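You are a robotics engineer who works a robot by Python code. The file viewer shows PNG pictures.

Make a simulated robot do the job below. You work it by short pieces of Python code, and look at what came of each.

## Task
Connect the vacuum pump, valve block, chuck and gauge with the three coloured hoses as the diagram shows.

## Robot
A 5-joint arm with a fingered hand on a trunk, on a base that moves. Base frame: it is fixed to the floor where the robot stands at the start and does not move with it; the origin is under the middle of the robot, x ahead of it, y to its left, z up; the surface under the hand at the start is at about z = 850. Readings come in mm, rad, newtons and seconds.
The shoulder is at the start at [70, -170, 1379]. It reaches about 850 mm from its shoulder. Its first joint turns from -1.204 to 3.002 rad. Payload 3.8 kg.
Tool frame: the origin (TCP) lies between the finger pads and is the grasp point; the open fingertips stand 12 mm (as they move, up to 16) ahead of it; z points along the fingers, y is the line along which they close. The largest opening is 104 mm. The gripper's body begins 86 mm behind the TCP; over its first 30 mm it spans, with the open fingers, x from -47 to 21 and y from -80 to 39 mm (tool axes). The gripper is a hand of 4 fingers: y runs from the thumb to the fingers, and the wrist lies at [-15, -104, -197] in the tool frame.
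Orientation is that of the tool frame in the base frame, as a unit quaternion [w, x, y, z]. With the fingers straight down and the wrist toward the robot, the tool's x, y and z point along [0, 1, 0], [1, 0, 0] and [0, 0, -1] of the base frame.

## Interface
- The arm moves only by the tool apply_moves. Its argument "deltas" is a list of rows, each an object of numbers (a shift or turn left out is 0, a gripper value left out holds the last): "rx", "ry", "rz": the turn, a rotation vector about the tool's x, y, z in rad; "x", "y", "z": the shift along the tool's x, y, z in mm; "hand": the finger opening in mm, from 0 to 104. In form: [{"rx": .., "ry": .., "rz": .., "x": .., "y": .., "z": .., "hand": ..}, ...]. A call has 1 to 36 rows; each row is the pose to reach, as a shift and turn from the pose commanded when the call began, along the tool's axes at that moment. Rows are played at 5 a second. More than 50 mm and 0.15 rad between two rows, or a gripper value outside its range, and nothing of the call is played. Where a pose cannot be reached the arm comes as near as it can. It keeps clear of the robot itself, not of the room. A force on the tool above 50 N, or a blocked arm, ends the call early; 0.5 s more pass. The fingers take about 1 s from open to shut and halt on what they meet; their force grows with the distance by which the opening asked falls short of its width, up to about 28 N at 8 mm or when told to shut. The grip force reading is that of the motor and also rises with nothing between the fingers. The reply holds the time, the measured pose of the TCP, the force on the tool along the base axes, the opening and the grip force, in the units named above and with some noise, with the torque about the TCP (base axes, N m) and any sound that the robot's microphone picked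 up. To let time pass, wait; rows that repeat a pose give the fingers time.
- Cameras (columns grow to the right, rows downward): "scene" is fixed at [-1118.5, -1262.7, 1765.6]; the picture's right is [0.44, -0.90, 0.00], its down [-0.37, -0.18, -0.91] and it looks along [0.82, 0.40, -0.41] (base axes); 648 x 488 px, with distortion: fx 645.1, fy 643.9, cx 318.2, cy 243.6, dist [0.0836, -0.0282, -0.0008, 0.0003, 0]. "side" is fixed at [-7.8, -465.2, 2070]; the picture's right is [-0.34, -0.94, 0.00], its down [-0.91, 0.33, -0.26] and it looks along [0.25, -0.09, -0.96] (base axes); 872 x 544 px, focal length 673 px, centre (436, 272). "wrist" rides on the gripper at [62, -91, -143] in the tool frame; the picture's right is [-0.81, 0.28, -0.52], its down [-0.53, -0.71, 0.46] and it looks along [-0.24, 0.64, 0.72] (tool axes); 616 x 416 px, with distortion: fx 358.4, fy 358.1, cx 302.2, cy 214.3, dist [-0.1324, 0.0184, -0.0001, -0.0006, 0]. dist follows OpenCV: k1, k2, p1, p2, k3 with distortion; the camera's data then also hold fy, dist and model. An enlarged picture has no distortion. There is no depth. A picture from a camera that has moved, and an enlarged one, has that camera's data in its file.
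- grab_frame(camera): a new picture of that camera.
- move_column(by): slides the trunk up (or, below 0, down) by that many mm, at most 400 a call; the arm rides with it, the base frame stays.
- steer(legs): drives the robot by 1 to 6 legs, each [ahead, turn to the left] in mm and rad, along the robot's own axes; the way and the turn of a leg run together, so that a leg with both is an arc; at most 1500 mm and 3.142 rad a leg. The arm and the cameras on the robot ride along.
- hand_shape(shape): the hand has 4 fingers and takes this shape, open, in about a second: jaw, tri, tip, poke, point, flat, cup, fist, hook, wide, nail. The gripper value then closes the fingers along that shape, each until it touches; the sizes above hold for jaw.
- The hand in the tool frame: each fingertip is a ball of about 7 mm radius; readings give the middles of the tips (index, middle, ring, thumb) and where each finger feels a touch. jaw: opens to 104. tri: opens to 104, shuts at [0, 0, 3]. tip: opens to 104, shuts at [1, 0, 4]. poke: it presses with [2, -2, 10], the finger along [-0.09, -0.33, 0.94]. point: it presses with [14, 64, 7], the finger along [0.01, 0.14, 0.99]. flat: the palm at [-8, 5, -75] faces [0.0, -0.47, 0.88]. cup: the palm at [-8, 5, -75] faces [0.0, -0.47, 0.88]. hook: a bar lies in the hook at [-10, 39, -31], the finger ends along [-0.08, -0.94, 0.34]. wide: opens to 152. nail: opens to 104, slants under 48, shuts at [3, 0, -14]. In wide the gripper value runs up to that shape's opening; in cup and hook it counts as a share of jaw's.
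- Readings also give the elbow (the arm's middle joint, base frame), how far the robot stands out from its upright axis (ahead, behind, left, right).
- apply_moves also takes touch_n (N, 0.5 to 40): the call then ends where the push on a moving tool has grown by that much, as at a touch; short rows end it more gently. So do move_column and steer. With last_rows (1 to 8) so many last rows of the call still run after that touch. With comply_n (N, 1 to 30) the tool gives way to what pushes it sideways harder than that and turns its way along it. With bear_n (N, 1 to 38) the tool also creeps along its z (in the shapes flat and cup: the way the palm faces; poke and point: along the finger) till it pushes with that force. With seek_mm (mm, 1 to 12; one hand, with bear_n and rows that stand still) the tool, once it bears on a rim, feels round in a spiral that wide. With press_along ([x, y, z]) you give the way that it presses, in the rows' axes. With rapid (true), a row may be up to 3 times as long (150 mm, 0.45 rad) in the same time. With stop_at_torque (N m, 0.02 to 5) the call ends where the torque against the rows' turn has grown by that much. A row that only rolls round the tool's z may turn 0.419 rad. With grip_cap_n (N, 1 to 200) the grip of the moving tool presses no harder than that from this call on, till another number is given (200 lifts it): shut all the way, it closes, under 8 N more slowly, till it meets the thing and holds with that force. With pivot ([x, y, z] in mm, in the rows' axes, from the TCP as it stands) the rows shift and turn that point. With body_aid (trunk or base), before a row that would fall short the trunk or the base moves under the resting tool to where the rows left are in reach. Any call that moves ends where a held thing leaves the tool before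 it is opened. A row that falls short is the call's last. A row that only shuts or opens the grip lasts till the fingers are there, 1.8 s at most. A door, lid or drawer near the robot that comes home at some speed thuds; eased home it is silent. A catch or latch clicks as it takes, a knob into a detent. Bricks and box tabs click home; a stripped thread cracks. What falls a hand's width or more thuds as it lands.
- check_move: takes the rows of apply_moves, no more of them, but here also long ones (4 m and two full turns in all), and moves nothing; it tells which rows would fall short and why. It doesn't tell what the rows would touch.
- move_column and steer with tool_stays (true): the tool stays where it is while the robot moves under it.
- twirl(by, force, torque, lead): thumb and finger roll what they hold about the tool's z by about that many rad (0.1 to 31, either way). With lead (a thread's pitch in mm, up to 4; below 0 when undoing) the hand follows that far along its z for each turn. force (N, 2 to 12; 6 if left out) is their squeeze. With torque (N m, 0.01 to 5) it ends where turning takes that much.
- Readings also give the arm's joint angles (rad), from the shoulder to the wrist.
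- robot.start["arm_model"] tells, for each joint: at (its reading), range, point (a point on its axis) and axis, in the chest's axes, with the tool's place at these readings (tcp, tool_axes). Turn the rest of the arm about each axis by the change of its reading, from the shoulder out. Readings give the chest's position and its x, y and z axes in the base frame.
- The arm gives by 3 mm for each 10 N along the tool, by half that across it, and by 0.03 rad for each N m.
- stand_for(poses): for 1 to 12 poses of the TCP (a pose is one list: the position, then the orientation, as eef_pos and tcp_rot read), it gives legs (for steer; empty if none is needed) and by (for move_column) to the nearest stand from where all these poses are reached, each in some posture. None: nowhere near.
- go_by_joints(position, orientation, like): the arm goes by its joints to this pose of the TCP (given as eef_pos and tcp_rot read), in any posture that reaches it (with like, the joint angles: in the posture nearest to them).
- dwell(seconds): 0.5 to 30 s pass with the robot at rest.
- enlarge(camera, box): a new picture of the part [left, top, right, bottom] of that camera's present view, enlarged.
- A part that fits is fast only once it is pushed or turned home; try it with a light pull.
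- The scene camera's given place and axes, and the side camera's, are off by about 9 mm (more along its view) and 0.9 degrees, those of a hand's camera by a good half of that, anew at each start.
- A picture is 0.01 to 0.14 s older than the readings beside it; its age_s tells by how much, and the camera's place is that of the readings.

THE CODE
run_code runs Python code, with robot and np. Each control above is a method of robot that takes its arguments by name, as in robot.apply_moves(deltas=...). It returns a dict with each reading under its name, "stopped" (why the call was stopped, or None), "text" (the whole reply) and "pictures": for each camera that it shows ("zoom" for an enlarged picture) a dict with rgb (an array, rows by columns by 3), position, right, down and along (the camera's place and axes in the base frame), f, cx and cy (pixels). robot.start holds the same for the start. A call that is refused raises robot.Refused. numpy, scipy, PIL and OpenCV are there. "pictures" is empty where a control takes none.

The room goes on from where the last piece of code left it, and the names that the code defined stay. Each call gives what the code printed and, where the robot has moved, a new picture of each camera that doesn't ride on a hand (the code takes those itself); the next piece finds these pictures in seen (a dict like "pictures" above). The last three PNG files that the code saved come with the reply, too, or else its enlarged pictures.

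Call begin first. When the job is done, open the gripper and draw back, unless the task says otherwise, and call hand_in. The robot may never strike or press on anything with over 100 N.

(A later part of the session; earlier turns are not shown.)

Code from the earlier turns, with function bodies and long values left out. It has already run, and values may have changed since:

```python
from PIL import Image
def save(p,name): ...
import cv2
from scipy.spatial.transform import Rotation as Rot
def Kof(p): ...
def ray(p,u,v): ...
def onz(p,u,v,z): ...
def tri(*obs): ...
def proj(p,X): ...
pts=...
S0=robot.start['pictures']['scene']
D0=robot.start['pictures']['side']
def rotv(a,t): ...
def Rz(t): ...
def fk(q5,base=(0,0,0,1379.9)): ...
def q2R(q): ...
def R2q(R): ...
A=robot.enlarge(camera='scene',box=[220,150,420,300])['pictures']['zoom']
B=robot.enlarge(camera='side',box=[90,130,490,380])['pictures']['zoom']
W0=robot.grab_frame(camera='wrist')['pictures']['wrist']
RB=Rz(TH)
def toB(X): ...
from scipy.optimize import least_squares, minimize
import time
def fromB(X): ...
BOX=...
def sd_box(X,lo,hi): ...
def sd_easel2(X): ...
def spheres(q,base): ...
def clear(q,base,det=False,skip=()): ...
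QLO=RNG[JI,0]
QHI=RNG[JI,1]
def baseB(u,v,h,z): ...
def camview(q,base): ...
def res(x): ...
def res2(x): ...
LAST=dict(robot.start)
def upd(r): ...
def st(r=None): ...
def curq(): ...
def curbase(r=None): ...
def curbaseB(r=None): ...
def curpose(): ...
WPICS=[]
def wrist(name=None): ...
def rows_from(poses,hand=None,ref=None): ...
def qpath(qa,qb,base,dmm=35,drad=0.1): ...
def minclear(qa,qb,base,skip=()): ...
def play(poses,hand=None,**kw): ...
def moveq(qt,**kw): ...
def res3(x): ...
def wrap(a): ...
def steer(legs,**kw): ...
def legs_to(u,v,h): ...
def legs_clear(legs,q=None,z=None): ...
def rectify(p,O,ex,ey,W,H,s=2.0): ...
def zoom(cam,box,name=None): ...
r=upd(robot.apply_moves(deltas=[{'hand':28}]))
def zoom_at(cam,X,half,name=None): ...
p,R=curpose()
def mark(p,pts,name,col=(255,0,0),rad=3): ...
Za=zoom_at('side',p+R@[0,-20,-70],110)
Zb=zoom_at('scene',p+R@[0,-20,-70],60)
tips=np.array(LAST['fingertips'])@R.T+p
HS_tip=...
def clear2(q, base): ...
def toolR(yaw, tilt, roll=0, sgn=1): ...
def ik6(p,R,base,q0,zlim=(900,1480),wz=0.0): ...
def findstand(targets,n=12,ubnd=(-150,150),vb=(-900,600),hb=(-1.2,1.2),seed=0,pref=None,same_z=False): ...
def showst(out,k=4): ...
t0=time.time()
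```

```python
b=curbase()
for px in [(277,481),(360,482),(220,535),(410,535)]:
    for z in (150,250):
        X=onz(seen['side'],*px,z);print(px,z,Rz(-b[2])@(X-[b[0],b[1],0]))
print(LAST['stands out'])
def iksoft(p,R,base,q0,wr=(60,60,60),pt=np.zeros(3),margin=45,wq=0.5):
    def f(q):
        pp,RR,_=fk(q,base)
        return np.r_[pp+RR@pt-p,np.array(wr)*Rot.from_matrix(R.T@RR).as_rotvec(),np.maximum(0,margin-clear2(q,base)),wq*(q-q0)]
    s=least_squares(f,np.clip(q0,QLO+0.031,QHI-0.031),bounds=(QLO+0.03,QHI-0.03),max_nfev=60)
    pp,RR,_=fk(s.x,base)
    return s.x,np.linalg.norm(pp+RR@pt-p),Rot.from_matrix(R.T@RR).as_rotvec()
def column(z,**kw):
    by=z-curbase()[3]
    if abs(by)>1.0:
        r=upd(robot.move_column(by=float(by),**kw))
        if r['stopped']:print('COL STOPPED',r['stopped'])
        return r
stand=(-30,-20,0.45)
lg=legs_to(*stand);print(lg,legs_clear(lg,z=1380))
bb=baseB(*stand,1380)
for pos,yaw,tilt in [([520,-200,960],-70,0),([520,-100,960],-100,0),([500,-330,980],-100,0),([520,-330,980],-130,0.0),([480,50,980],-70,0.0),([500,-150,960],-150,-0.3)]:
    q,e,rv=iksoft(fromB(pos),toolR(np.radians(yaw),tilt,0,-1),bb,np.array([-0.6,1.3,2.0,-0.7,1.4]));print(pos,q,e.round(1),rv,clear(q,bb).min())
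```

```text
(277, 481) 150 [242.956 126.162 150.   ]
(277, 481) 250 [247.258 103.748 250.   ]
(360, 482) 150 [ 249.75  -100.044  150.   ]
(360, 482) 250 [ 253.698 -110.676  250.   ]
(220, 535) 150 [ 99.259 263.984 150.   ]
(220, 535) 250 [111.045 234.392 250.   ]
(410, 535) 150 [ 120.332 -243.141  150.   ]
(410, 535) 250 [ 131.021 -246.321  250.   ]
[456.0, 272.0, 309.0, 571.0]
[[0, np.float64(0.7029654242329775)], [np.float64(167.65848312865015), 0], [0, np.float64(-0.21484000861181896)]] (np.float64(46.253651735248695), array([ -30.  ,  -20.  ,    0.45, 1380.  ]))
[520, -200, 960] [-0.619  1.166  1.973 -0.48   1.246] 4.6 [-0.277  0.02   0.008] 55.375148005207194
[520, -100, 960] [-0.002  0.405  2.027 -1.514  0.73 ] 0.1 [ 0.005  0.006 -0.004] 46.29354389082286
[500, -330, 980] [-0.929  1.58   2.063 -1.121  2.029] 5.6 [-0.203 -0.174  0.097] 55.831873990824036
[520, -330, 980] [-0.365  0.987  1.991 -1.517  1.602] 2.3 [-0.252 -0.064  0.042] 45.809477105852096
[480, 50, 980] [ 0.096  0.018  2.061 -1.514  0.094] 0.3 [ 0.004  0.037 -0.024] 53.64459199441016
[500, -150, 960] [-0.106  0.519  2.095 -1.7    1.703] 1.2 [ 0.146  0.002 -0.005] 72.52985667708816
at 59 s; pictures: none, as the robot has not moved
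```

```python
column(1380);st()
lg=legs_to(-50,-25,0.45);print(legs_clear(lg));steer(lg);st()
def goq(q,minc=30,skip=(),**kw):
    m=minclear(curq(),np.array(q),curbase(),skip=skip)
    if m<minc: raise Exception('clearance %.0f'%m)
    r=moveq(q,**kw);return r
def wristavg(name=None):
    # picture with the pose averaged over a few readings
    p=wrist(name);return p
CAL=[]
ims=[]
for pos,yaw,tilt in [([500,-200,970],-70,0),([500,-100,970],-100,0),([480,50,980],-70,0.0),([490,-150,970],-150,-0.3),([500,-330,980],-130,0.0),([480,-380,990],-100,0)]:
    q,e,rv=iksoft(fromB(pos),toolR(np.radians(yaw),tilt,0,-1),curbase(),curq())
    goq(q);upd(robot.dwell(seconds=0.5));st();w=wrist();CAL.append(w);ims.append(w['rgb'])
Image.fromarray(np.vstack([np.hstack(ims[0:2]),np.hstack(ims[2:4]),np.hstack(ims[4:6])])).save('a.png')
print(robot.grab_frame(camera='wrist').keys())
```

```text
t 60.2 stop None posB [ 246.7 -449.3 1043.5] F_B [ 0.5 -0.   0.4] M [-0.01, 0.02, 0.02] w 25.2 g 0.0 q [-0.597  1.278  2.307 -0.714  1.379] baseB [-162.65  -123.263   -0.038 1380.5  ]
(np.float64(65.72274318564638), array([ -50.  ,  -25.  ,    0.45, 1380.5 ]))
t 64.9 stop None posB [ 464.6 -111.9 1042.9] F_B [-0.7 -0.5  0. ] M [0.0, 0.05, 0.01] w 25.4 g 0.1 q [-0.597  1.272  2.307 -0.716  1.374] baseB [ -50.648  -23.117    0.463 1379.6  ]
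t 67.0 stop None posB [ 499.8 -200.5  970.5] F_B [-0.5  0.1 -0.4] M [-0.03, 0.0, 0.0] w 25.4 g 0.1 q [-1.042  2.023  1.957 -0.48   2.119] baseB [ -49.23   -22.92     0.463 1380.1  ]
t 69.0 stop None posB [ 497.3 -106.7  982.2] F_B [-0.1  0.2  0.7] M [0.03, 0.01, -0.02] w 25.4 g 0.0 q [-1.127  2.396  1.998 -0.51   2.967] baseB [ -50.391  -24.407    0.463 1379.8  ]
t 70.7 stop None posB [ 457.5  -43.2 1031. ] F_B [-0.2 -0.2  0. ] M [0.0, -0.03, -0.01] w 25.4 g 0.0 q [-0.99   2.534  2.114 -0.368  2.972] baseB [ -49.238  -23.774    0.463 1379.2  ]
t 73.7 stop None posB [ 482.6 -164.9  982. ] F_B [ 0.3  0.2 -0.6] M [-0.02, -0.03, -0.01] w 25.4 g 0.1 q [-1.056  2.016  2.086 -0.658  2.967] baseB [ -49.238  -23.774    0.463 1379.2  ]
t 76.2 stop None posB [ 498.1 -330.7  978.5] F_B [-0.4  0.5 -0.2] M [0.01, -0.01, -0.02] w 25.4 g 0.0 q [-0.934  1.567  2.028 -1.134  2.45 ] baseB [ -49.623  -23.595    0.463 1380.3  ]
t 78.2 stop None posB [ 483.6 -375.9  982.9] F_B [ 0.6 -0.4  0.4] M [-0.02, 0.0, -0.02] w 25.4 g 0.0 q [-0.983  1.6    2.025 -1.283  2.053] baseB [ -49.794  -23.125    0.463 1380.7  ]
dict_keys(['stopped', 'text', 'taken', 'pictures'])
at 78 s; pictures: scene, side, a.png
```

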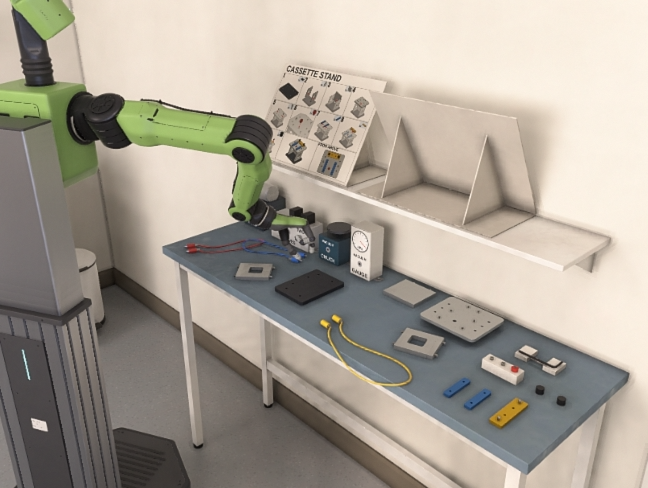

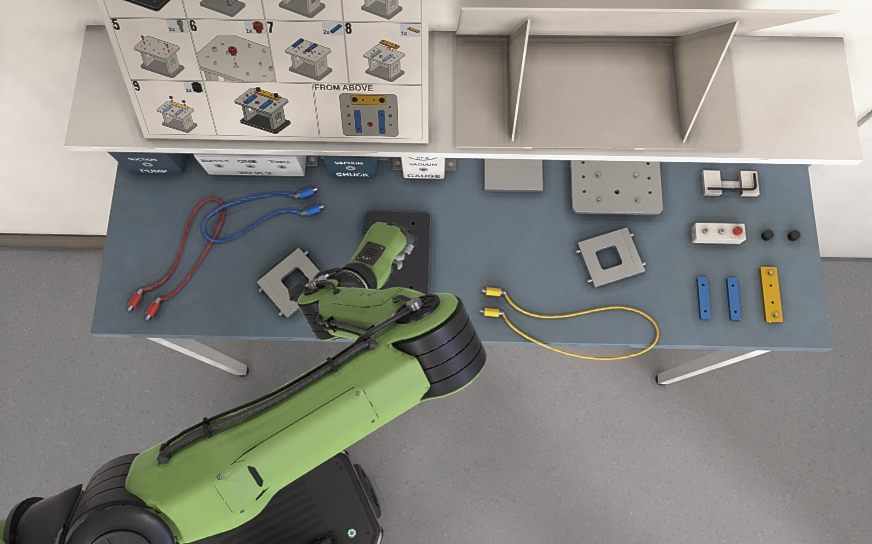

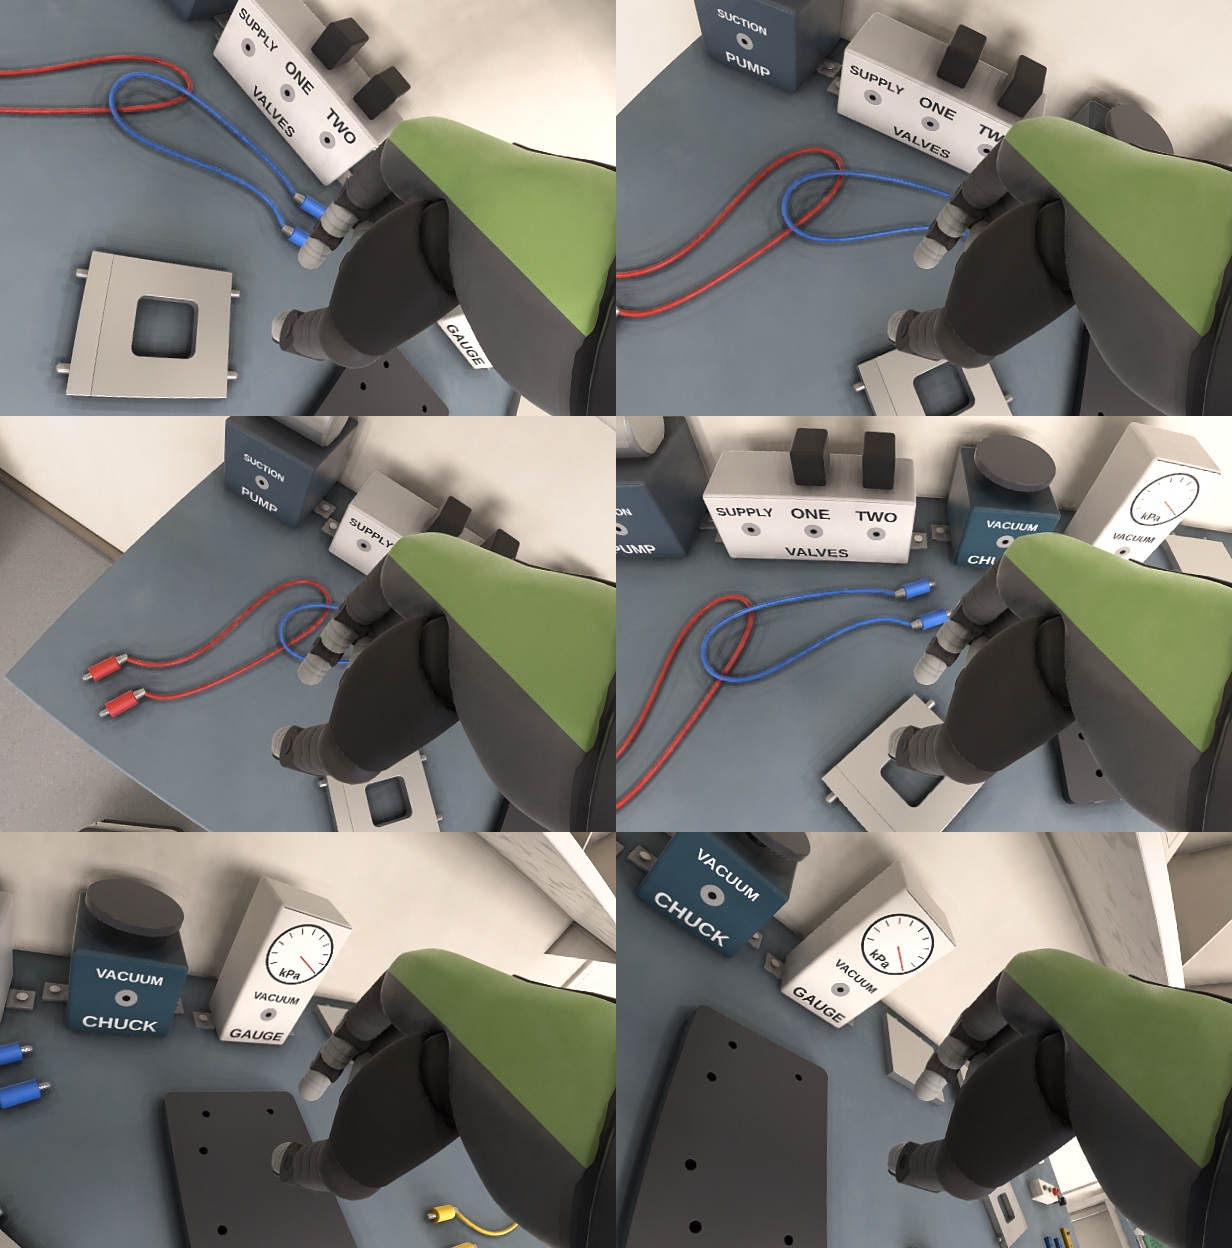

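```python
def darkc(p,u,v,r=4):
    g=p['rgb'].astype(float).mean(2);H,W=g.shape
    for it in range(3):
        x0,x1=max(0,int(round(u))-r-1),min(W,int(round(u))+r+2);y0,y1=max(0,int(round(v))-r-1),min(H,int(round(v))+r+2)
        s=g[y0:y1,x0:x1];yy,xx=np.mgrid[y0:y1,x0:x1];m=(xx-u)**2+(yy-v)**2<=(r+.5)**2
        lo=s[m].min();hi=np.percentile(s[m],75);w=np.clip((lo+0.7*(hi-lo))-s,0,None)*m
        u=(w*xx).sum()/w.sum();v=(w*yy).sum()/w.sum()
    return u,v
OBS=[]  # (pic, kind, name, u, v, sigma)
def addobs(p,kind,d,r=5,sig=0.4,refine=True):
    for k,(u,v) in d.items():
        uu,vv=darkc(p,u,v,r) if refine else (u,v)
        if np.hypot(uu-u,vv-v)>2.5*max(1,r/5): print('moved',kind,k,(u,v),(round(uu,1),round(vv,1)))
        OBS.append((p,kind,k,uu,vv,sig))
addobs(CAL[0],'wrist',dict(supply=(248,47),one=(287,92),two=(327,139),h1=(386,365),h3=(363,386),h2=(424,408)))
addobs(CAL[1],'wrist',dict(pump=(128,41),supply=(257,97),one=(314,123)))
addobs(CAL[2],'wrist',dict(pump=(262,66),supply=(364,129)),r=4)
addobs(CAL[3],'wrist',dict(supply=(135,113),one=(197,115),two=(260,118)))
addobs(CAL[4],'wrist',dict(chuck=(126,166),gauge=(268,182),h1=(206,282),h2=(270,279),h3=(203,318),h4=(221,398)))
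addobs(CAL[5],'wrist',dict(chuck=(96,63),gauge=(224,157),h1=(116,213),h2=(182,245),h3=(95,245),h4=(75,332),h5=(80,395),h6=(172,408)),r=6)
addobs(W0,'wrist',dict(supply=(264,65),one=(300,104),two=(336,145)),r=4)
addobs(WPICS[0],'wrist',dict(supply=(281,58),one=(303,84),two=(327,111)),r=3)
addobs(A,'scene',dict(one=(222,266),two=(261,283),chuck=(349,323),gauge=(453,370),h1=(319,405),h2=(362,427),h3=(287,413),h4=(236,434),h5=(214,449),h6=(259,473)),r=4)
addobs(B,'side',dict(pump=(126,75),supply=(281,78),one=(350,79),two=(419,80),chuck=(571,83),gauge=(726,86),h1=(635,202),h2=(704,203),h3=(623,237)),r=4)
def camR(p): return np.stack([p['right'],p['down'],p['along']],1)
def corr(p,w,t):
    R=camR(p);U,_,V=np.linalg.svd(R);R=U@V;q=dict(p);Rn=R@Rot.from_rotvec(w).as_matrix()
    q['position']=np.array(p['position'])+R@t;q['right'],q['down'],q['along']=Rn[:,0],Rn[:,1],Rn[:,2];return q
def bundle():
    global CORR,PTS
    names=sorted({o[2] for o in OBS});pics=[];
    for o in OBS:
        if o[1]=='wrist' and not any(o[0] is p for p in pics): pics.append(o[0])
    X0=[]
    for n in names:
        ob=[(o[0],o[3],o[4]) for o in OBS if o[2]==n];X0.append(tri(*ob)[0])
    kinds=['wrist','scene','side'];N=len(names)
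    def f(x,det=False):
        out=[];cache={}
        for p,kd,n,u,v,sg in OBS:
            if id(p) not in cache:
                c=x[6*kinds.index(kd):][:6]
                if kd=='wrist':
                    i=[p is pp for pp in pics].index(True);c=c+x[18+3*N+6*i:][:6]
                cache[id(p)]=corr(p,c[:3]/1000,c[3:])
            X=x[18+3*names.index(n):][:3];e=(proj(cache[id(p)],X)[0]-[u,v])/sg;out+=list(e)
            if det and np.abs(e).max()>2: print('  res',kd,n,e*sg)
        out+=list(x[:3]/6)+list(x[3:6]/4)
        for k in (6,12): out+=list(x[k:k+3]/12)+list(x[k+3:k+6]/9)
        for i in range(len(pics)): y=x[18+3*N+6*i:][:6];out+=list(y[:3]/1.5)+list(y[3:]/0.4)
        return np.array(out)
    s=least_squares(f,np.r_[np.zeros(18),np.ravel(X0),np.zeros(6*len(pics))]);f(s.x,True)
    sd=np.sqrt(np.diag(np.linalg.inv(s.jac.T@s.jac)))
    print('cost',s.cost,'nobs',len(OBS))
    CORR={k:s.x[6*i:6*i+6] for i,k in enumerate(kinds)}
    for i,k in enumerate(kinds): print(k,CORR[k],sd[6*i:6*i+6])
    PTS={n:s.x[18+3*i:21+3*i] for i,n in enumerate(names)}
    for i,n in enumerate(names): print(n,toB(PTS[n]).round(1),sd[18+3*i:21+3*i].round(1))
bundle()
def C(p,kind): c=CORR[kind];return corr(p,c[:3]/1000,c[3:])
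```

```text
moved side chuck (571, 83) (np.float64(567.2), np.float64(83.6))
cost 10.518623592155931 nobs 53
wrist [-1.788  5.068  4.891 -0.095 -1.467  1.827] [2.358 2.71  2.457 1.222 1.127 1.032]
scene [-9.586 -0.859  4.345  4.217  2.467  4.325] [3.421 2.703 4.118 5.5   6.858 6.862]
side [-1.56  -2.074  4.466 -1.656  0.318 -2.013] [5.985 4.962 2.309 6.195 7.538 4.12 ]
chuck [ 673.9 -272.9  897.1] [1.4 1.  1.7]
gauge [ 671.6 -410.4  896.9] [1.3 1.3 1.6]
h1 [ 576.4 -331.1  866. ] [1.1 1.1 1.7]
h2 [ 575.  -390.9  865.9] [1.  1.3 1.7]
h3 [ 544.2 -321.3  866.1] [1.  1.1 1.8]
h4 [ 484.3 -319.8  866. ] [0.9 1.1 1.9]
h5 [ 451.7 -327.9  866.1] [0.9 1.1 1.9]
h6 [ 450.6 -387.5  865.8] [0.9 1.3 1.8]
one [678.2 -83.3 897.4] [1.7 0.9 2.1]
pump [680.5 111.2 899.4] [2.5 1.5 3. ]
supply [679.4 -23.6 897.6] [1.8 1.  2.2]
two [ 677.  -143.1  897.3] [1.6 0.8 2. ]
at 78 s; pictures: none, as the robot has not moved
```

```python
pp=np.array([PTS[k] for k in('supply','one','two','chuck','gauge')]);d=np.linalg.svd(pp[:,:2]-pp[:,:2].mean(0))[2][0];d*=np.sign(d[1])
TH=float(np.arctan2(d[1],d[0])-np.pi/2);RB=Rz(TH);print(np.degrees(TH))
for k in PTS: print(k,toB(PTS[k]).round(1))
A1=zoom('scene',[220,40,620,340]);B1=zoom('side',[430,0,872,275])
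for k,(a,b) in pts.items():
    X,e=tri((C(A1,'scene'),*a),(C(B1,'side'),*b));print(k,toB(X).round(0),e)
Sc=C(S0,'scene');Dc=C(D0,'side')
for k,a,b in [('benchFL',(163,249),(92,333)),('benchFR',(527,463),(832,348)),('shelfFL',(228,148),(65,146))]:
    X,e=tri((Sc,*a),(Dc,*b));print(k,toB(X).round(0),e)
def onu(p,u,v,U):
    o,d=ray(p,u,v);o=toB(o);d=toB(d);return o+d*(U-o[0])/d[0]
UF=np.mean([toB(p)[0] for p in pp]);print('UF',UF)
w3=C(CAL[3],'wrist');w4=C(CAL[4],'wrist')
for k,p,px in [('valve TL',w3,(88,80)),('valve TR',w3,(299,86)),('valve BR',w3,(294,147)),('valve BL',w3,(105,142)),('chuck TL',w4,(72,118)),('chuck TR',w4,(187,123)),('chuck BL',w4,(67,201)),('gauge TL',w4,(279,72)),('gauge TR',w4,(352,92)),('gauge BL',w4,(220,209)),('pump TL',C(CAL[2],'wrist'),(226,6)),('pump TR',C(CAL[2],'wrist'),(314,49))]:
    print(k,onu(p,*px,UF).round(0))
Za=zoom('side',[230,145,375,235],'a.png');Zb=zoom('scene',[500,200,648,311],'b.png')
```

```text
-21.182916618762277
chuck [ 679.4 -258.9  897.1]
gauge [ 679.9 -396.4  896.9]
h1 [ 583.1 -319.1  866. ]
h2 [ 582.9 -378.9  865.9]
h3 [ 550.7 -310.   866.1]
h4 [ 490.8 -309.7  866. ]
h5 [ 458.3 -318.5  866.1]
h6 [ 458.5 -378.1  865.8]
one [679.8 -69.3 897.4]
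pump [678.  125.2 899.4]
supply [679.8  -9.5 897.6]
two [ 679.8 -129.1  897.3]
topR [ 646. -871. 1425.] [0.9, 0.9]
topL [ 641. -450. 1423.] [2.0, 2.0]
baseFR [ 603. -872. 1162.] [0.5, 0.5]
baseBR [ 791. -872. 1164.] [1.0, 1.0]
shelfFR [  589. -1049.  1159.] [0.7, 0.7]
shelfBR [  795. -1049.  1161.] [0.9, 0.9]
gusR_bot [ 612. -788. 1167.] [1.3, 1.3]
gusR_top [ 672. -786. 1368.] [0.6, 0.6]
gusL_top [ 668. -534. 1370.] [0.4, 0.4]
gusL_bot [ 611. -537. 1166.] [1.4, 1.4]
benchFL [366. 211. 839.] [0.5, 0.5]
benchFR [  362. -1146.   854.] [0.6, 0.6]
shelfFL [ 592.  125. 1161.] [2.0, 2.0]
UF 679.741394256537
valve TL [680.  21. 937.]
valve TR [ 680. -163.  938.]
valve BR [ 680. -166.  855.]
valve BL [680.  34. 854.]
chuck TL [ 680. -214.  936.]
chuck TR [ 680. -297.  948.]
chuck BL [ 680. -215.  850.]
gauge TL [ 680. -354. 1011.]
gauge TR [ 680. -430. 1015.]
gauge BL [ 680. -358.  853.]
pump TL [680. 178. 950.]
pump TR [680.  72. 958.]
at 78 s; pictures: a.png, b.png
```

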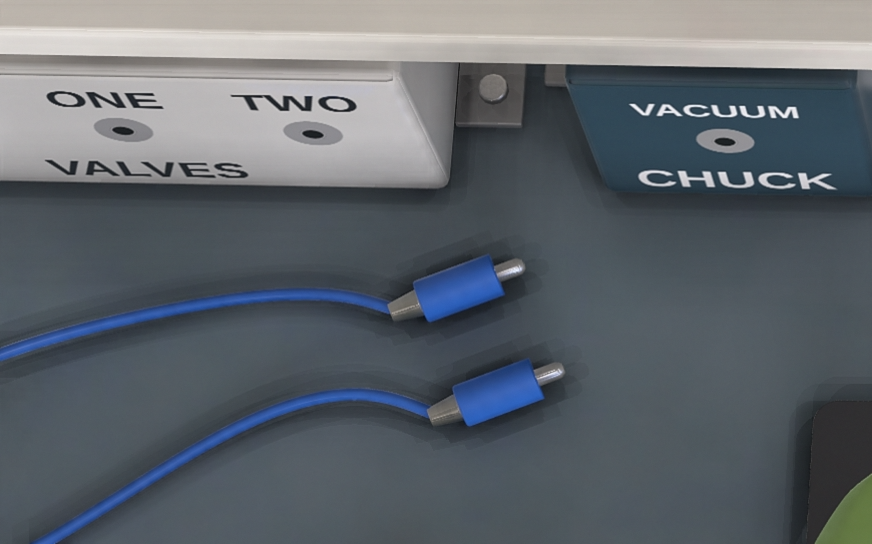

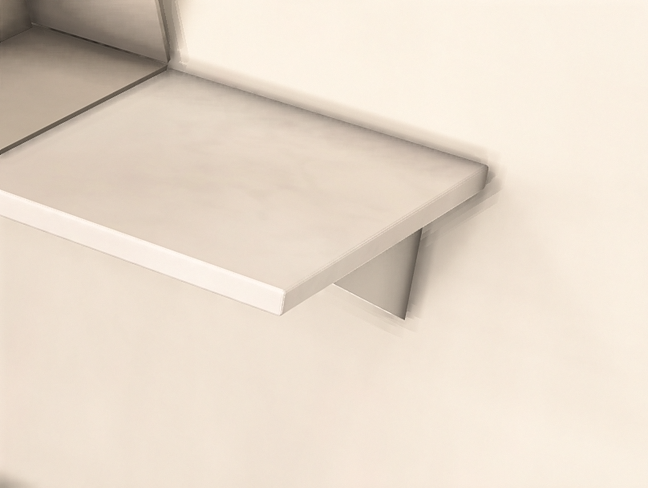

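```python
ZT=853.0
BOX={'bench':([362,-1150,820],[795,212,ZT]),'wall':([790,-3000,0],[1500,3000,3000]),'shelf':([588,-1052,1139],[795,128,1163]),'bracket':([680,0,1060],[795,110,1140]),
     'easel1':([596,-430,1160],[790,40,1435]),'pump':([680,68,850],[785,182,955]),'motor':([690,70,950],[785,180,1020]),'valve':([680,-168,850],[770,32,940]),'knobs':([695,-145,940],[750,-52,975]),'chuck':([680,-303,850],[770,-214,962]),'gauge':([680,-435,850],[760,-355,1015])}
def sd_easel2(X):
    poly=np.array([[600,1160],[795,1160],[650,1430],[635,1425]])
    p=X[:,[0,2]];dm=np.full(len(X),1e9);ins=np.ones(len(X),bool)
    for i in range(4):
        a,b=poly[i],poly[(i+1)%4];e=b-a;t=np.clip((p-a)@e/(e@e),0,1);dm=np.minimum(dm,np.linalg.norm(p-a-t[:,None]*e,axis=1));ins&=(e[0]*(p-a)[:,1]-e[1]*(p-a)[:,0])>0
    d2=np.where(ins,-dm,dm);dv=np.abs(X[:,1]+661)-215
    return np.hypot(np.maximum(d2,0),np.maximum(dv,0))+np.minimum(np.maximum(d2,dv),0)
Zc=C(Za,'side')
for nm,f,bk,tp,tl,e1,e2 in [('blue1',(497,275),(421,301),(525,265),(389,312),(455,267),(469,308)),('blue2',(536,380),(460,406),(565,370),(429,417),(494,372),(508,413))]:
    F,Bk,T,TL,E1,E2=[toB(onz(Zc,*x,ZT+7.5)) for x in(f,bk,tp,tl,e1,e2)]
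    print(nm,(F+Bk)/2,'yaw',np.degrees(np.arctan2(*(F-Bk)[1::-1])),'len',np.linalg.norm(F-Bk),'nip',np.linalg.norm(T-F),'tail',np.linalg.norm(TL-Bk),'dia',np.linalg.norm(E1-E2))
def cmask(rgb,col):
    hsv=cv2.cvtColor(rgb,cv2.COLOR_RGB2HSV).astype(int);h,s,v=hsv[...,0],hsv[...,1],hsv[...,2]
    if col=='blue': return (h>103)&(h<122)&(s>130)&(v>60)
    if col=='red': return ((h<9)|(h>170))&(s>120)&(v>50)
    if col=='yellow': return (h>17)&(h<33)&(s>130)&(v>70)
def blobs(p,col,z=None,dist=None):
    # bodies: colour mask opened to drop the hose
    m=cmask(p['rgb'],col).astype(np.uint8);m=cv2.morphologyEx(m,cv2.MORPH_CLOSE,np.ones((3,3),np.uint8))
    dist=dist or (p['position'][2]-860)/abs(ray(p,p['rgb'].shape[1]/2,p['rgb'].shape[0]/2)[1][2])
    k=max(3,int(8*p['f']/dist))|1
    o=cv2.morphologyEx(m,cv2.MORPH_OPEN,cv2.getStructuringElement(cv2.MORPH_ELLIPSE,(k,k)))
    n,lab,stt,cen=cv2.connectedComponentsWithStats(o);out=[]
    for i in range(1,n):
        yy,xx=np.nonzero(lab==i);out.append((cen[i],stt[i,4]))
    return out
for p,kd in [(Za,'side'),(CAL[3],'wrist'),(CAL[4],'wrist')]:
    pc=C(p,kd);print([(toB(onz(pc,*c,ZT+7.5)).round(1),a) for c,a in blobs(pc,'blue')])
for col,box in (('red',[90,240,235,330]),('yellow',[450,260,595,350])):
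    pc=C(zoom('side',box,col+'.png'),'side');print(col,[(c.round(0),toB(onz(pc,*c,ZT+7.5)).round(1),a) for c,a in blobs(pc,col)])
pc=C(CAL[2],'wrist');print([(toB(onz(pc,*c,ZT+7.5)).round(1),a) for c,a in blobs(pc,'red')])
```

```text
blue1 [ 643.275 -171.193  860.5  ] yaw -68.44811675188795 len 25.53353224513764 nip 9.474807862508857 tail 10.72972134745943 dia 15.014767505052498
blue2 [ 607.764 -186.151  860.5  ] yaw -68.59884070893594 len 25.34921463916566 nip 9.704099167144928 tail 10.354925837284862 dia 14.795963217957064
[(array([ 642.8, -171. ,  860.5]), np.int32(3393)), (array([ 607.8, -186. ,  860.5]), np.int32(3513))]
[(array([ 642.2, -171.9,  860.5]), np.int32(299)), (array([ 607.6, -186.7,  860.5]), np.int32(329))]
[(array([ 643.5, -176. ,  860.5]), np.int32(380)), (array([ 606.4, -186. ,  860.5]), np.int32(779))]
red [(array([273., 362.]), array([425.2, 129.8, 860.5]), np.int32(3985)), (array([379., 416.]), array([408.9,  94.9, 860.5]), np.int32(4031))]
yellow [(array([262., 193.]), array([ 453.7, -531.6,  860.5]), np.int32(3748)), (array([251., 316.]), array([ 414.8, -528.1,  860.5]), np.int32(3892))]
[(array([424. , 129.9, 860.5]), np.int32(418)), (array([408. ,  95.2, 860.5]), np.int32(424))]
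at 78 s; pictures: red.png, yellow.png
```

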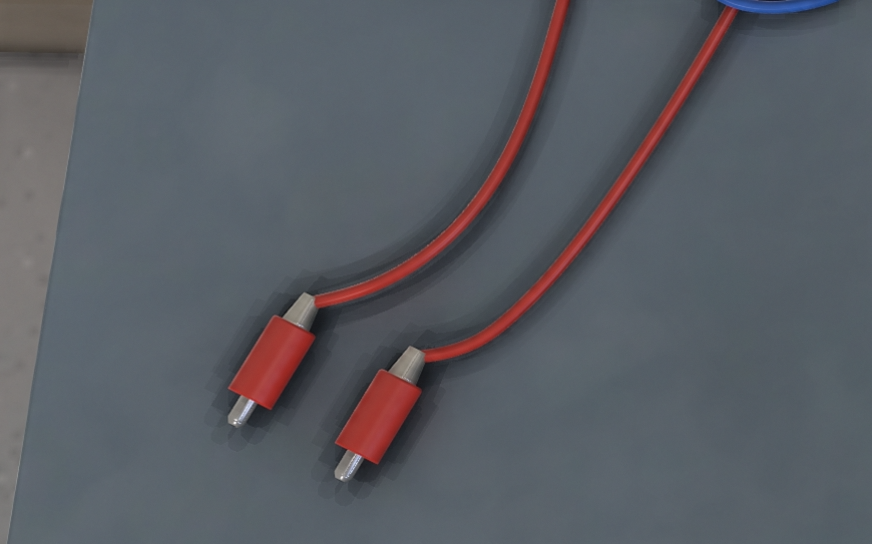

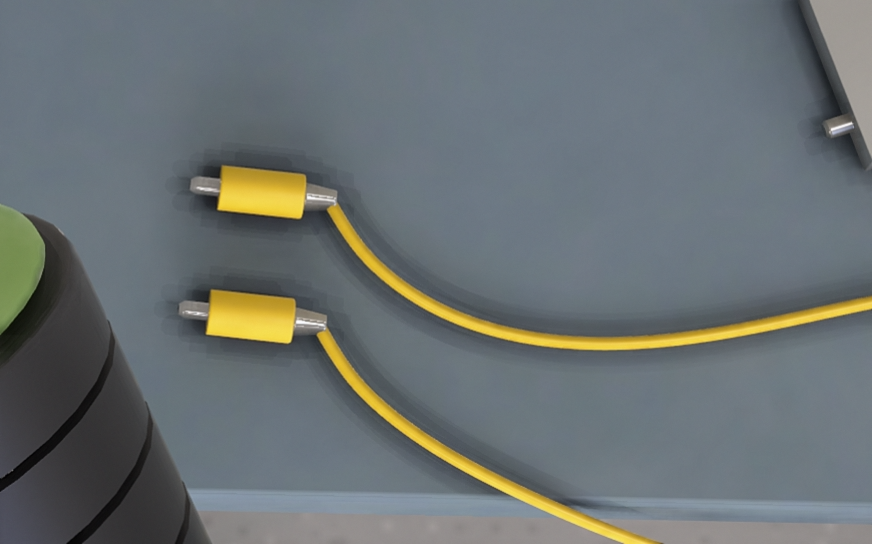

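```python
HS_tip=np.array([[0.5,19,4,7.5],[2,29,-15,9],[5,39,-36,11],[0,-19,3,7.5],[0,-36,-15,11],[3,-45,-50,18],[-18,25,-48,19],[-18,0,-50,15],[-12,15,-90,32],[-12,-40,-100,36],[-15,-70,-150,42],[62,-91,-143,26],[30,-95,-150,20]],float)
HS=HS_tip
PIN=np.array([0.5,0,3.3])   # pinch centre in the tool frame
def decomp(R,sgn=1):
    # yaw of the plug axis (level line normal to y), tilt, roll, for a grasp of a level plug
    Rb=RB.T@R;y=Rb[:,1];a=np.cross(y,[0,0,-1.])*sgn;a/=np.linalg.norm(a)
    yaw=np.arctan2(a[1],a[0]);tilt=np.arctan2(a@Rb[:,2],sgn*(a@Rb[:,0]));roll=-sgn*np.arcsin(y[2])
    return yaw,tilt,roll
print(decomp(toolR(0.3,0.4,-0.2,1),1),decomp(toolR(0.3,0.4,-0.2,-1),-1))
def dead(x,lo,hi): return np.maximum(0,x-hi)+np.minimum(0,x-lo)
def tgt(pos,yaw,tilt,roll,sgn):
    # each of yaw, tilt, roll: value or (lo,hi)
    rg=[(a,a) if np.isscalar(a) else a for a in(yaw,tilt,roll)];P_=fromB(pos)
    def f(p,R):
        d=decomp(R,sgn);m=(rg[0][0]+rg[0][1])/2
        return np.r_[p+R@PIN-P_,200*dead(m+wrap(d[0]-m),*rg[0]),200*dead(d[1],*rg[1]),200*dead(d[2],*rg[2])]
    f.sgn=sgn;f.pos=P_
    return f
def findstand2(T,n=10,ub=(-200,170),vb=(-900,600),hb=(-1.2,1.4),seed=0,pref=None,wz=0.0,x0s=None,marg=45,qm=0.3):
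    rng=np.random.default_rng(seed);m=len(T);out=[]
    def f(x):
        o=[]
        for i,t in enumerate(T):
            q=x[3+6*i:8+6*i];b=baseB(x[0],x[1],x[2],x[8+6*i]);pp,RR,_=fk(q,b)
            o+=list(t(pp,RR)/2)+list(np.maximum(0,marg-clear2(q,b))/15)
            o+=list(3*np.maximum(0,qm-np.minimum(q-QLO,QHI-q)))+[2*max(0,0.8-q[2]),wz*(x[8+6*i]-x[8])]
        if pref is not None: o+=list((x[:3]-pref)*[5e-4,5e-4,0.2])
        return np.array(o)
    lo=np.r_[ub[0],vb[0],hb[0],np.tile(np.r_[QLO,1050],m)];hi=np.r_[ub[1],vb[1],hb[1],np.tile(np.r_[QHI,1450],m)]
    for k in range(n):
        x0=lo+(hi-lo)*rng.random(len(lo));q=np.array([rng.uniform(-.8,.8),rng.uniform(0,1.8),rng.uniform(.8,2),rng.uniform(-1.3,.5),rng.uniform(-1,2.5)]);z=rng.uniform(1200,1400)
        if pref is not None: x0[:3]=pref+rng.normal(size=3)*[60,150,0.3]
        for i in range(m): x0[3+6*i:9+6*i]=np.r_[q,z]
        if x0s is not None and k<len(x0s): x0=x0s[k]
        s=least_squares(f,np.clip(x0,lo+1e-3,hi-1e-3),bounds=(lo,hi),x_scale=np.r_[300,300,1,np.tile([1]*5+[300],m)],max_nfev=40);out.append((s.cost,s.x))
    out.sort(key=lambda a:a[0]);return out
def show2(out,T,k=3):
    for c,x in out[:k]:
        print(round(c,3),x[:3])
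        for i,t in enumerate(T):
            y=x[3+6*i:9+6*i];b=baseB(*x[:3],y[5]);p,R,_=fk(y[:5],b);cl=clear2(y[:5],b);print('      ',y,'clr',round(cl.min()),cl.argmin(),'ytr',np.array(decomp(R,t.sgn)).round(2))
D=np.radians
# lean away from the wall for yaw -68: positive roll takes up toward the plug's right (-u)
T=[tgt([608,-186,861],D(-68.5),(0,0.5),(0,0.1),-1),tgt([600,-255,863],(D(-25),D(10)),(0,0.5),(-0.2,0.25),-1),tgt([643,-171,863],D(-68.5),(0,0.5),0.28,-1)]
t0=time.time();out=findstand2(T,n=8,pref=np.array([-30,-30,0.5]),wz=0.02);show2(out,T);print(time.time()-t0)
```

```text
(np.float64(0.29999999999999993), np.float64(0.4), np.float64(-0.2)) (np.float64(0.29999999999999993), np.float64(0.4), np.float64(-0.2))
0.904 [-84.585 -49.965   0.716]
       [  -0.131    0.801    1.551   -0.93     0.511 1332.391] clr 47 10 ytr [-1.2  0.5  0.1]
       [  -0.54     1.131    1.227    0.297    0.577 1331.137] clr 57 13 ytr [-0.44  0.5   0.25]
       [  -0.126    0.836    1.46    -0.665    0.681 1324.955] clr 25 10 ytr [-1.2   0.35  0.28]
0.953 [-31.873  19.293   0.609]
       [  -0.297    0.87     1.689   -0.88     0.581 1331.875] clr 47 10 ytr [-1.2  0.5  0.1]
       [  -0.731    1.302    1.397    0.161    0.612 1326.396] clr 67 10 ytr [-0.44  0.5   0.05]
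       [  -0.29     0.907    1.577   -0.583    0.77  1328.001] clr 25 10 ytr [-1.2   0.32  0.28]
1.007 [-64.131  22.934   0.692]
       [  -0.306    0.902    1.507   -0.753    0.661 1355.412] clr 47 10 ytr [-1.2  0.5  0.1]
       [  -0.549    1.098    1.022    0.524    0.532 1347.59 ] clr 58 13 ytr [-0.44  0.5   0.25]
       [  -0.278    0.918    1.357   -0.42     0.835 1355.172] clr 24 10 ytr [-1.2   0.3   0.28]
40.0492148399353
at 78 s; pictures: none, as the robot has not moved
```

```python
def solve(t,base,q0,marg=20,wq=0.3,pref=None):
    def f(q):
        p,R,_=fk(q,base);o=[t(p,R),np.maximum(0,marg-clear2(q,base))/3,wq*(q-q0)]
        return np.concatenate(o)
    s=least_squares(f,np.clip(q0,QLO+0.031,QHI-0.031),bounds=(QLO+0.03,QHI-0.03),max_nfev=80)
    p,R,_=fk(s.x,base);return s.x,float(np.abs(t(p,R)).max())
def pinchB(): p,R=curpose();return toB(p+R@PIN)
def info(sgn=1):
    p,R=curpose();print('t',LAST['time_s'],'stop',LAST['stopped'],'pinch',pinchB().round(1),'ytr',np.array(decomp(R,sgn)).round(3),'F',toB(LAST['ft_force']).round(1),'w',LAST['gripper_width'],'g',LAST['grip_force'],'q',curq().round(2),'z',curbase()[3],'clr',round(clear2(curq(),curbase()).min()))
b=curbaseB();print(b)
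o2=findstand2(T,n=1,ub=(b[0]-.5,b[0]+.5),vb=(b[1]-.5,b[1]+.5),pref=np.array([b[0],b[1],0.6]),wz=0.05,x0s=[out[1][1]]);show2(o2,T)
x=o2[0][1];bb=baseB(*x[:3],x[8])
qh,e=solve(tgt([590,-186,930],D(-68.5),(0,0.6),(-0.1,0.3),-1),bb,x[3:8]);print(qh,e)
qmid,e=solve(tgt([480,-220,1000],D(-68.5),(0,0.7),(-0.3,0.5),-1),bb,qh);print(qmid,e)
print(legs_clear([[0,x[2]-b[2]]],z=x[8]),minclear(curq(),qmid,bb),minclear(qmid,qh,bb))
```

```text
[ -49.306  -24.148    0.484 1380.7  ]
0.899 [-48.866 -23.673   0.633]
       [  -0.185    0.799    1.697   -0.98     0.487 1319.086] clr 47 10 ytr [-1.2  0.5  0.1]
       [  -0.653    1.249    1.418    0.152    0.61  1318.414] clr 64 11 ytr [-0.44  0.5   0.14]
       [  -0.178    0.827    1.591   -0.698    0.655 1318.092] clr 25 10 ytr [-1.2   0.35  0.28]
[-0.243  0.93   1.945 -1.229  0.546] 0.0001633242624734521
[-0.845  1.598  2.423 -1.625  1.356] 6.430546033340101
(np.float64(53.6773990994501), array([ -49.306,  -24.148,    0.633, 1319.086])) 53.6773990994501 59.27288939028463
at 78 s; pictures: none, as the robot has not moved
```

```python
steer([[0,x[2]-b[2]]]);st()
bb=curbase();bb=(bb[0],bb[1],bb[2],1319)
qh,e=solve(tgt([595,-186,925],D(-68.5),0.45,(0,0.2),-1),bb,qh);print(qh,e)
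print(minclear(curq(),qh,curbase()),minclear(curq(),qh,bb))
column(1335)
q1=qh.copy();print(minclear(curq(),q1,curbase()))
goq(q1,minc=20);info(-1)
column(1319);info(-1)
w=wrist('a.png');Zb=zoom_at('scene',fromB([610,-186,900]),60,'b.png')
```

```text
t 79.8 stop None posB [ 534.7 -282.7  984. ] F_B [-0.4 -0.3 -0.4] M [-0.01, -0.02, 0.0] w 25.4 g 0.1 q [-0.967  1.583  2.026 -1.285  2.03 ] baseB [ -49.612  -25.018    0.632 1379.6  ]
[-0.37   1.048  1.93  -1.019  0.837] 3.136337079577345
32.525399077314376 53.608401212006356
62.77467066298972
t 82.8 stop None pinch [ 593.2 -190.1  940.6] ytr [-1.199  0.464  0.211] F [-0.2  0.2  0.5] w 25.4 g 0.2 q [-0.39  1.06  1.93 -1.02  0.85] z 1337.1 clr 76
t 83.8 stop None pinch [ 591.6 -189.9  922.2] ytr [-1.199  0.464  0.211] F [-0.   0.1  0.6] w 25.4 g 0.0 q [-0.39  1.07  1.93 -1.02  0.86] z 1318.2 clr 93
at 84 s; pictures: scene, side, a.png, b.png
```

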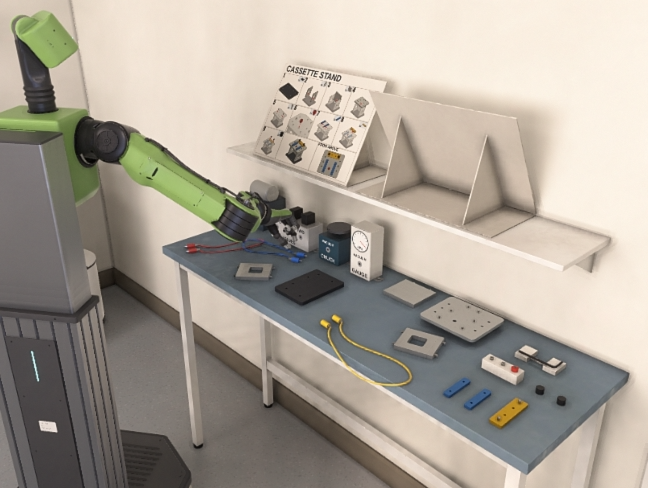

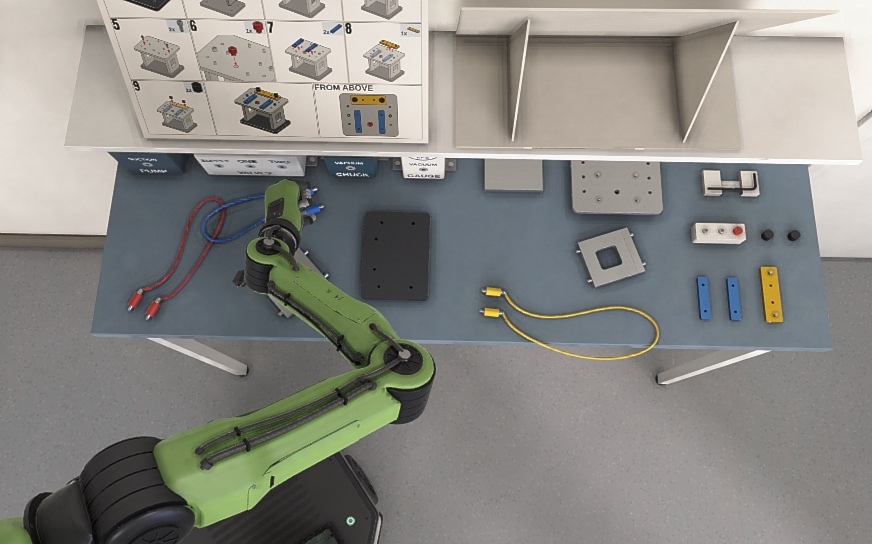

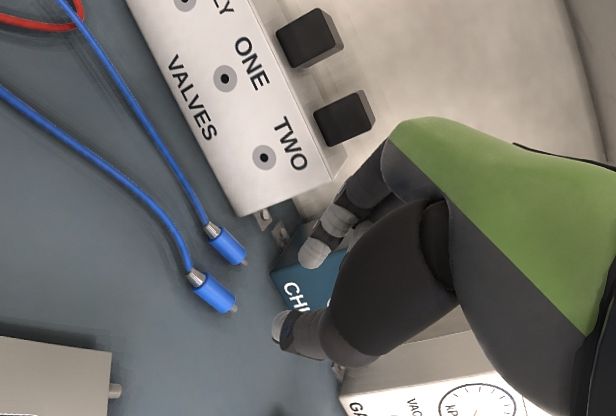

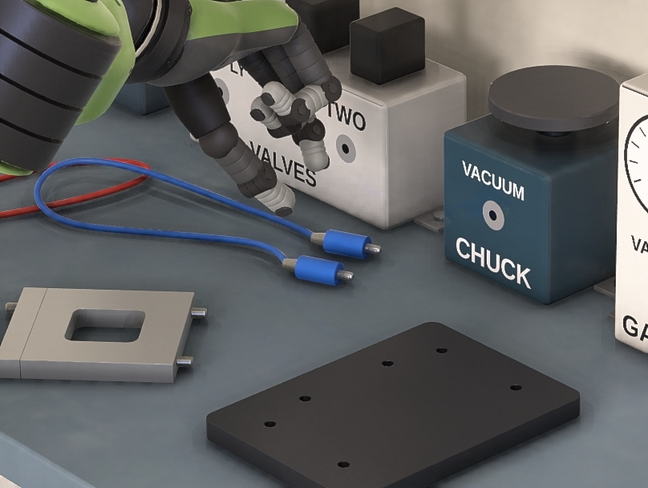

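```python
addobs(w,'wrist',dict(one=(225,77),two=(264,157)),r=7)
bundle()
wc=C(w,'wrist');print([(toB(onz(wc,*c,ZT+7.5)).round(1),a) for c,a in blobs(wc,'blue',dist=230)])
p,R=curpose();pf,Rf,_=fk(curq(),curbase());print('fk err',pf-p,Rot.from_matrix(Rf@R.T).as_rotvec())
def plan_line(pos,yaw,tilt,roll,sgn,step=10,marg=15,verbose=True):
    # straight line of the pinch point; yaw/tilt/roll ranges blend from the present values
    p,R=curpose();b=curbase();q=curq();p0=pinchB();d0=decomp(R,sgn);pos=np.array(pos,float)
    rg=[np.array((a,a) if np.isscalar(a) else a,float) for a in(yaw,tilt,roll)]
    d0=list(d0);d0[0]=rg[0].mean()+wrap(d0[0]-rg[0].mean())
    n=int(max(1,np.ceil(np.linalg.norm(pos-p0)/step),max(np.ceil(abs(dead(d0[i],*rg[i]))/0.06) for i in range(3))));ps=[];qs=[];em=0;cm=1e9
    for k in range(1,n+1):
        s=k/n;rr=[]
        for i in range(3):
            e=dead(d0[i],*rg[i])*(1-s)
            rr.append((rg[i][0]+e,rg[i][1]+e))
        qn,e=solve(tgt(p0+(pos-p0)*s,*rr,sgn),b,q,marg=marg);em=max(em,e);q=qn;qs.append(q);ps.append(fk(q,b)[:2]);cm=min(cm,clear2(q,b).min())
    dq=np.abs(np.diff(np.vstack([curq(),qs]),axis=0)).max()
    if verbose: print('plan n',n,'err %.1f'%em,'clr %.0f'%cm,'dq %.2f'%dq,'end ytr',np.array(decomp(ps[-1][1],sgn)).round(3),'q',q.round(2))
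    return ps,em,cm,dq
def densify(ps,dmm=40,drad=0.12):
    out=[];prev=curpose()
    for p,R in ps:
        rv=Rot.from_matrix(prev[1].T@R).as_rotvec();n=int(max(1,np.ceil(np.linalg.norm(p-prev[0])/dmm),np.ceil(np.linalg.norm(rv)/drad)))
        for k in range(1,n+1): out.append((prev[0]+(p-prev[0])*k/n,prev[1]@Rot.from_rotvec(rv*k/n).as_matrix()))
        prev=(p,R)
    return out
def line(pos,yaw,tilt,roll,sgn,step=10,maxerr=4,minc=12,hand=None,**kw):
    ps,em,cm,dq=plan_line(pos,yaw,tilt,roll,sgn,step)
    if em>maxerr or cm<minc or dq>0.45: raise Exception('bad plan')
    r=play(densify(ps),hand=hand,**kw);info(sgn);return r
r=upd(robot.apply_moves(deltas=[{'hand':25}]));print(r['gripper_width'],r['fingertips'])
line([607.5,-186,886],D(-68.5),(0.2,0.6),(0.05,0.16),-1)
w=wrist('a.png');Zb=zoom_at('scene',fromB([610,-186,880]),54,'b.png')
```

```text
cost 11.625076811389599 nobs 55
wrist [-3.062  4.483  4.008  0.167 -1.663  2.558] [2.107 2.627 2.252 1.155 1.018 0.819]
scene [-10.561  -0.228   3.148   3.846   1.484   2.397] [3.339 2.544 4.019 5.252 6.811 6.623]
side [-1.261 -2.277  4.047 -0.429  0.504 -2.963] [5.97  4.913 2.12  6.061 7.532 4.028]
chuck [ 680.2 -259.5  896.1] [1.3 0.8 1.3]
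gauge [ 680.7 -397.2  895.9] [1.3 1.1 1.2]
h1 [ 583.7 -319.9  865. ] [1.  0.9 1.3]
h2 [ 583.5 -379.8  864.9] [1.  1.  1.3]
h3 [ 551.3 -310.8  865. ] [1.  0.9 1.3]
h4 [ 491.3 -310.5  864.9] [0.9 0.9 1.5]
h5 [ 458.7 -319.3  865. ] [0.9 0.9 1.5]
h6 [ 458.8 -379.1  864.9] [0.9 1.1 1.4]
one [680.8 -69.4 895.8] [1.5 0.7 1.4]
pump [679.  125.7 897.6] [2.4 1.3 2.6]
supply [680.7  -9.5 895.9] [1.7 0.8 1.7]
two [ 680.8 -129.3  895.7] [1.4 0.7 1.3]
[(array([ 640.7, -171.7,  860.5]), np.int32(619)), (array([ 606.6, -186.8,  860.5]), np.int32(786))]
fk err [-0.346 -0.51  -0.001] [ 0.     0.001 -0.002]
24.3 [[-0.3, 20.0, 4.5], [-9.0, -4.8, -47.0], [-24.5, -6.4, -54.4], [0.7, -20.8, 3.7]]
plan n 4 err 0.0 clr 59 dq 0.08 end ytr [-1.196  0.483  0.16 ] q [-0.24  0.88  1.78 -0.98  0.6 ]
t 85.5 stop None pinch [ 607.2 -185.9  886.7] ytr [-1.196  0.477  0.163] F [ 0.7 -0.4 -1. ] w 24.3 g 0.1 q [-0.25  0.88  1.78 -0.98  0.62] z 1318.2 clr 60
at 85 s; pictures: scene, side, a.png, b.png
```

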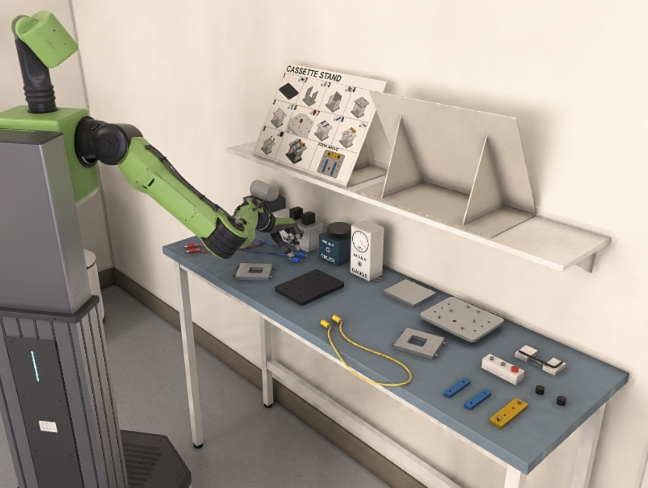

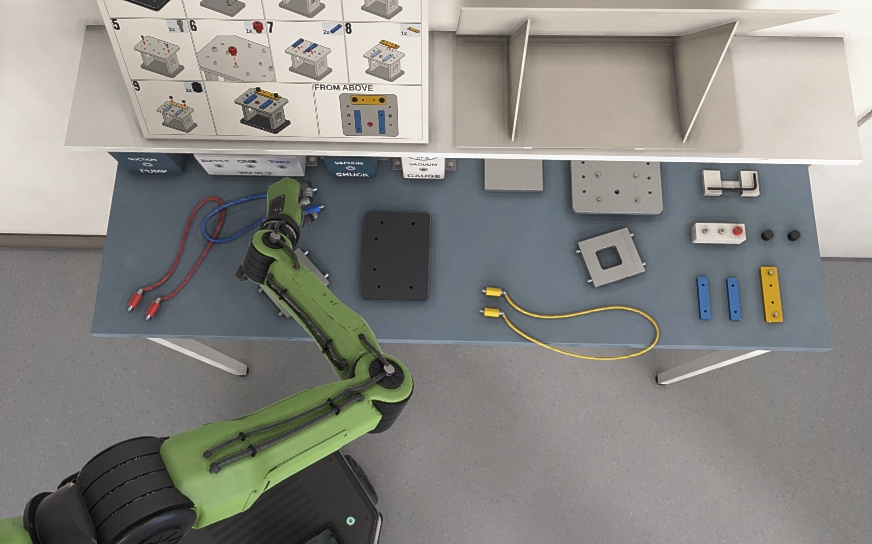

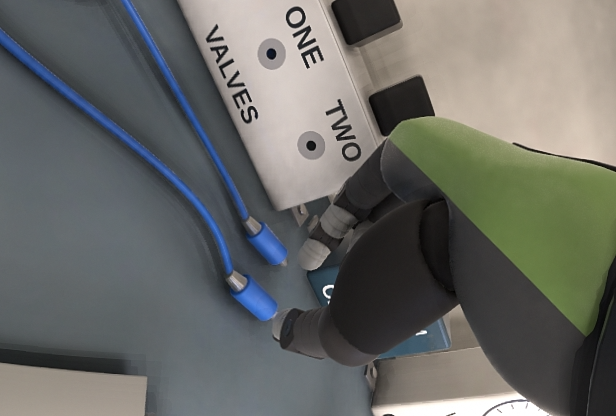

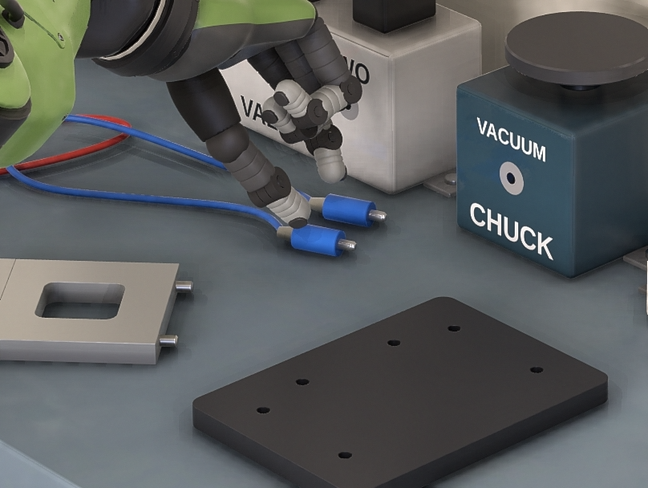

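```python
def tipsB():
    p,R=curpose();return np.array([toB(p+R@np.array(t)) for t in LAST['fingertips']])[[0,3]]
r=line([607.5,-186,857],D(-68.5),(0.2,0.6),(0.03,0.1),-1,step=3,touch_n=3)
print(r['text']);print(tipsB())
w=wrist('a.png');Zb=zoom_at('scene',fromB([610,-186,880]),54,'b.png')
```

```text
plan n 10 err 0.0 clr 47 dq 0.02 end ytr [-1.196  0.496  0.1  ] q [-0.18  0.79  1.68 -0.97  0.48]
STOPPED stopped in row 10: the force on the tool changed by as much as was asked; the commanded pose now lies on the row's line, as far along as the tool got
t 88.1 stop stopped in row 10: the force on the tool changed by as much as was asked; the commanded pose now lies on the row's line, as far along as the tool got pinch [ 609.  -183.7  861.8] ytr [-1.193  0.498  0.106] F [-0.2 -1.5  1.6] w 24.5 g 0.1 q [-0.18  0.8   1.7  -0.98  0.48] z 1318.2 clr 48
time_s: 88.1
eef_pos: [501.1, -390.2, 864.9]
tcp_rot: [0.211, 0.691, 0.678, -0.137]
ft_force: [-0.7, -1.3, 1.6]
moment: [-0.03, -0.01, 0.0]
gripper_width: 24.5
grip_force: 0.1
shape: tip
fingertips: [[-0.3, 20.0, 4.5], [-9.0, -4.8, -47.0], [-24.5, -6.4, -54.4], [-1.0, -21.0, 3.0]]
touch: [-, -, -, [3.0, -23.1, 12.0]]
joint angles: [-0.178, 0.796, 0.0, 1.696, 0.0, -0.977, 0.482]
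elbow: [107.4, -389.8, 1078.1]
joints allow a turn about the tool's z of: [0.0, 0.0]
trunk travel left (down, up): [-771.0, 169.0]
robot x, y, heading: [-53.1, -0.6, 0.258]
stands out: [484.0, 272.0, 309.0, 545.0]
chest position: [-56.0, -4.6, 1318.2]
chest axes: [[0.9659, 0.2591, 0.0003], [-0.2591, 0.9659, 0.0001], [-0.0002, -0.0001, 1.0]]
stopped in row 10: the force on the tool changed by as much as was asked; the commanded pose now lies on the row's line, as far along as the tool got
[[ 627.99  -177.525  863.228]
 [ 589.893 -192.53   860.533]]
at 88 s; pictures: scene, side, a.png, b.png
```

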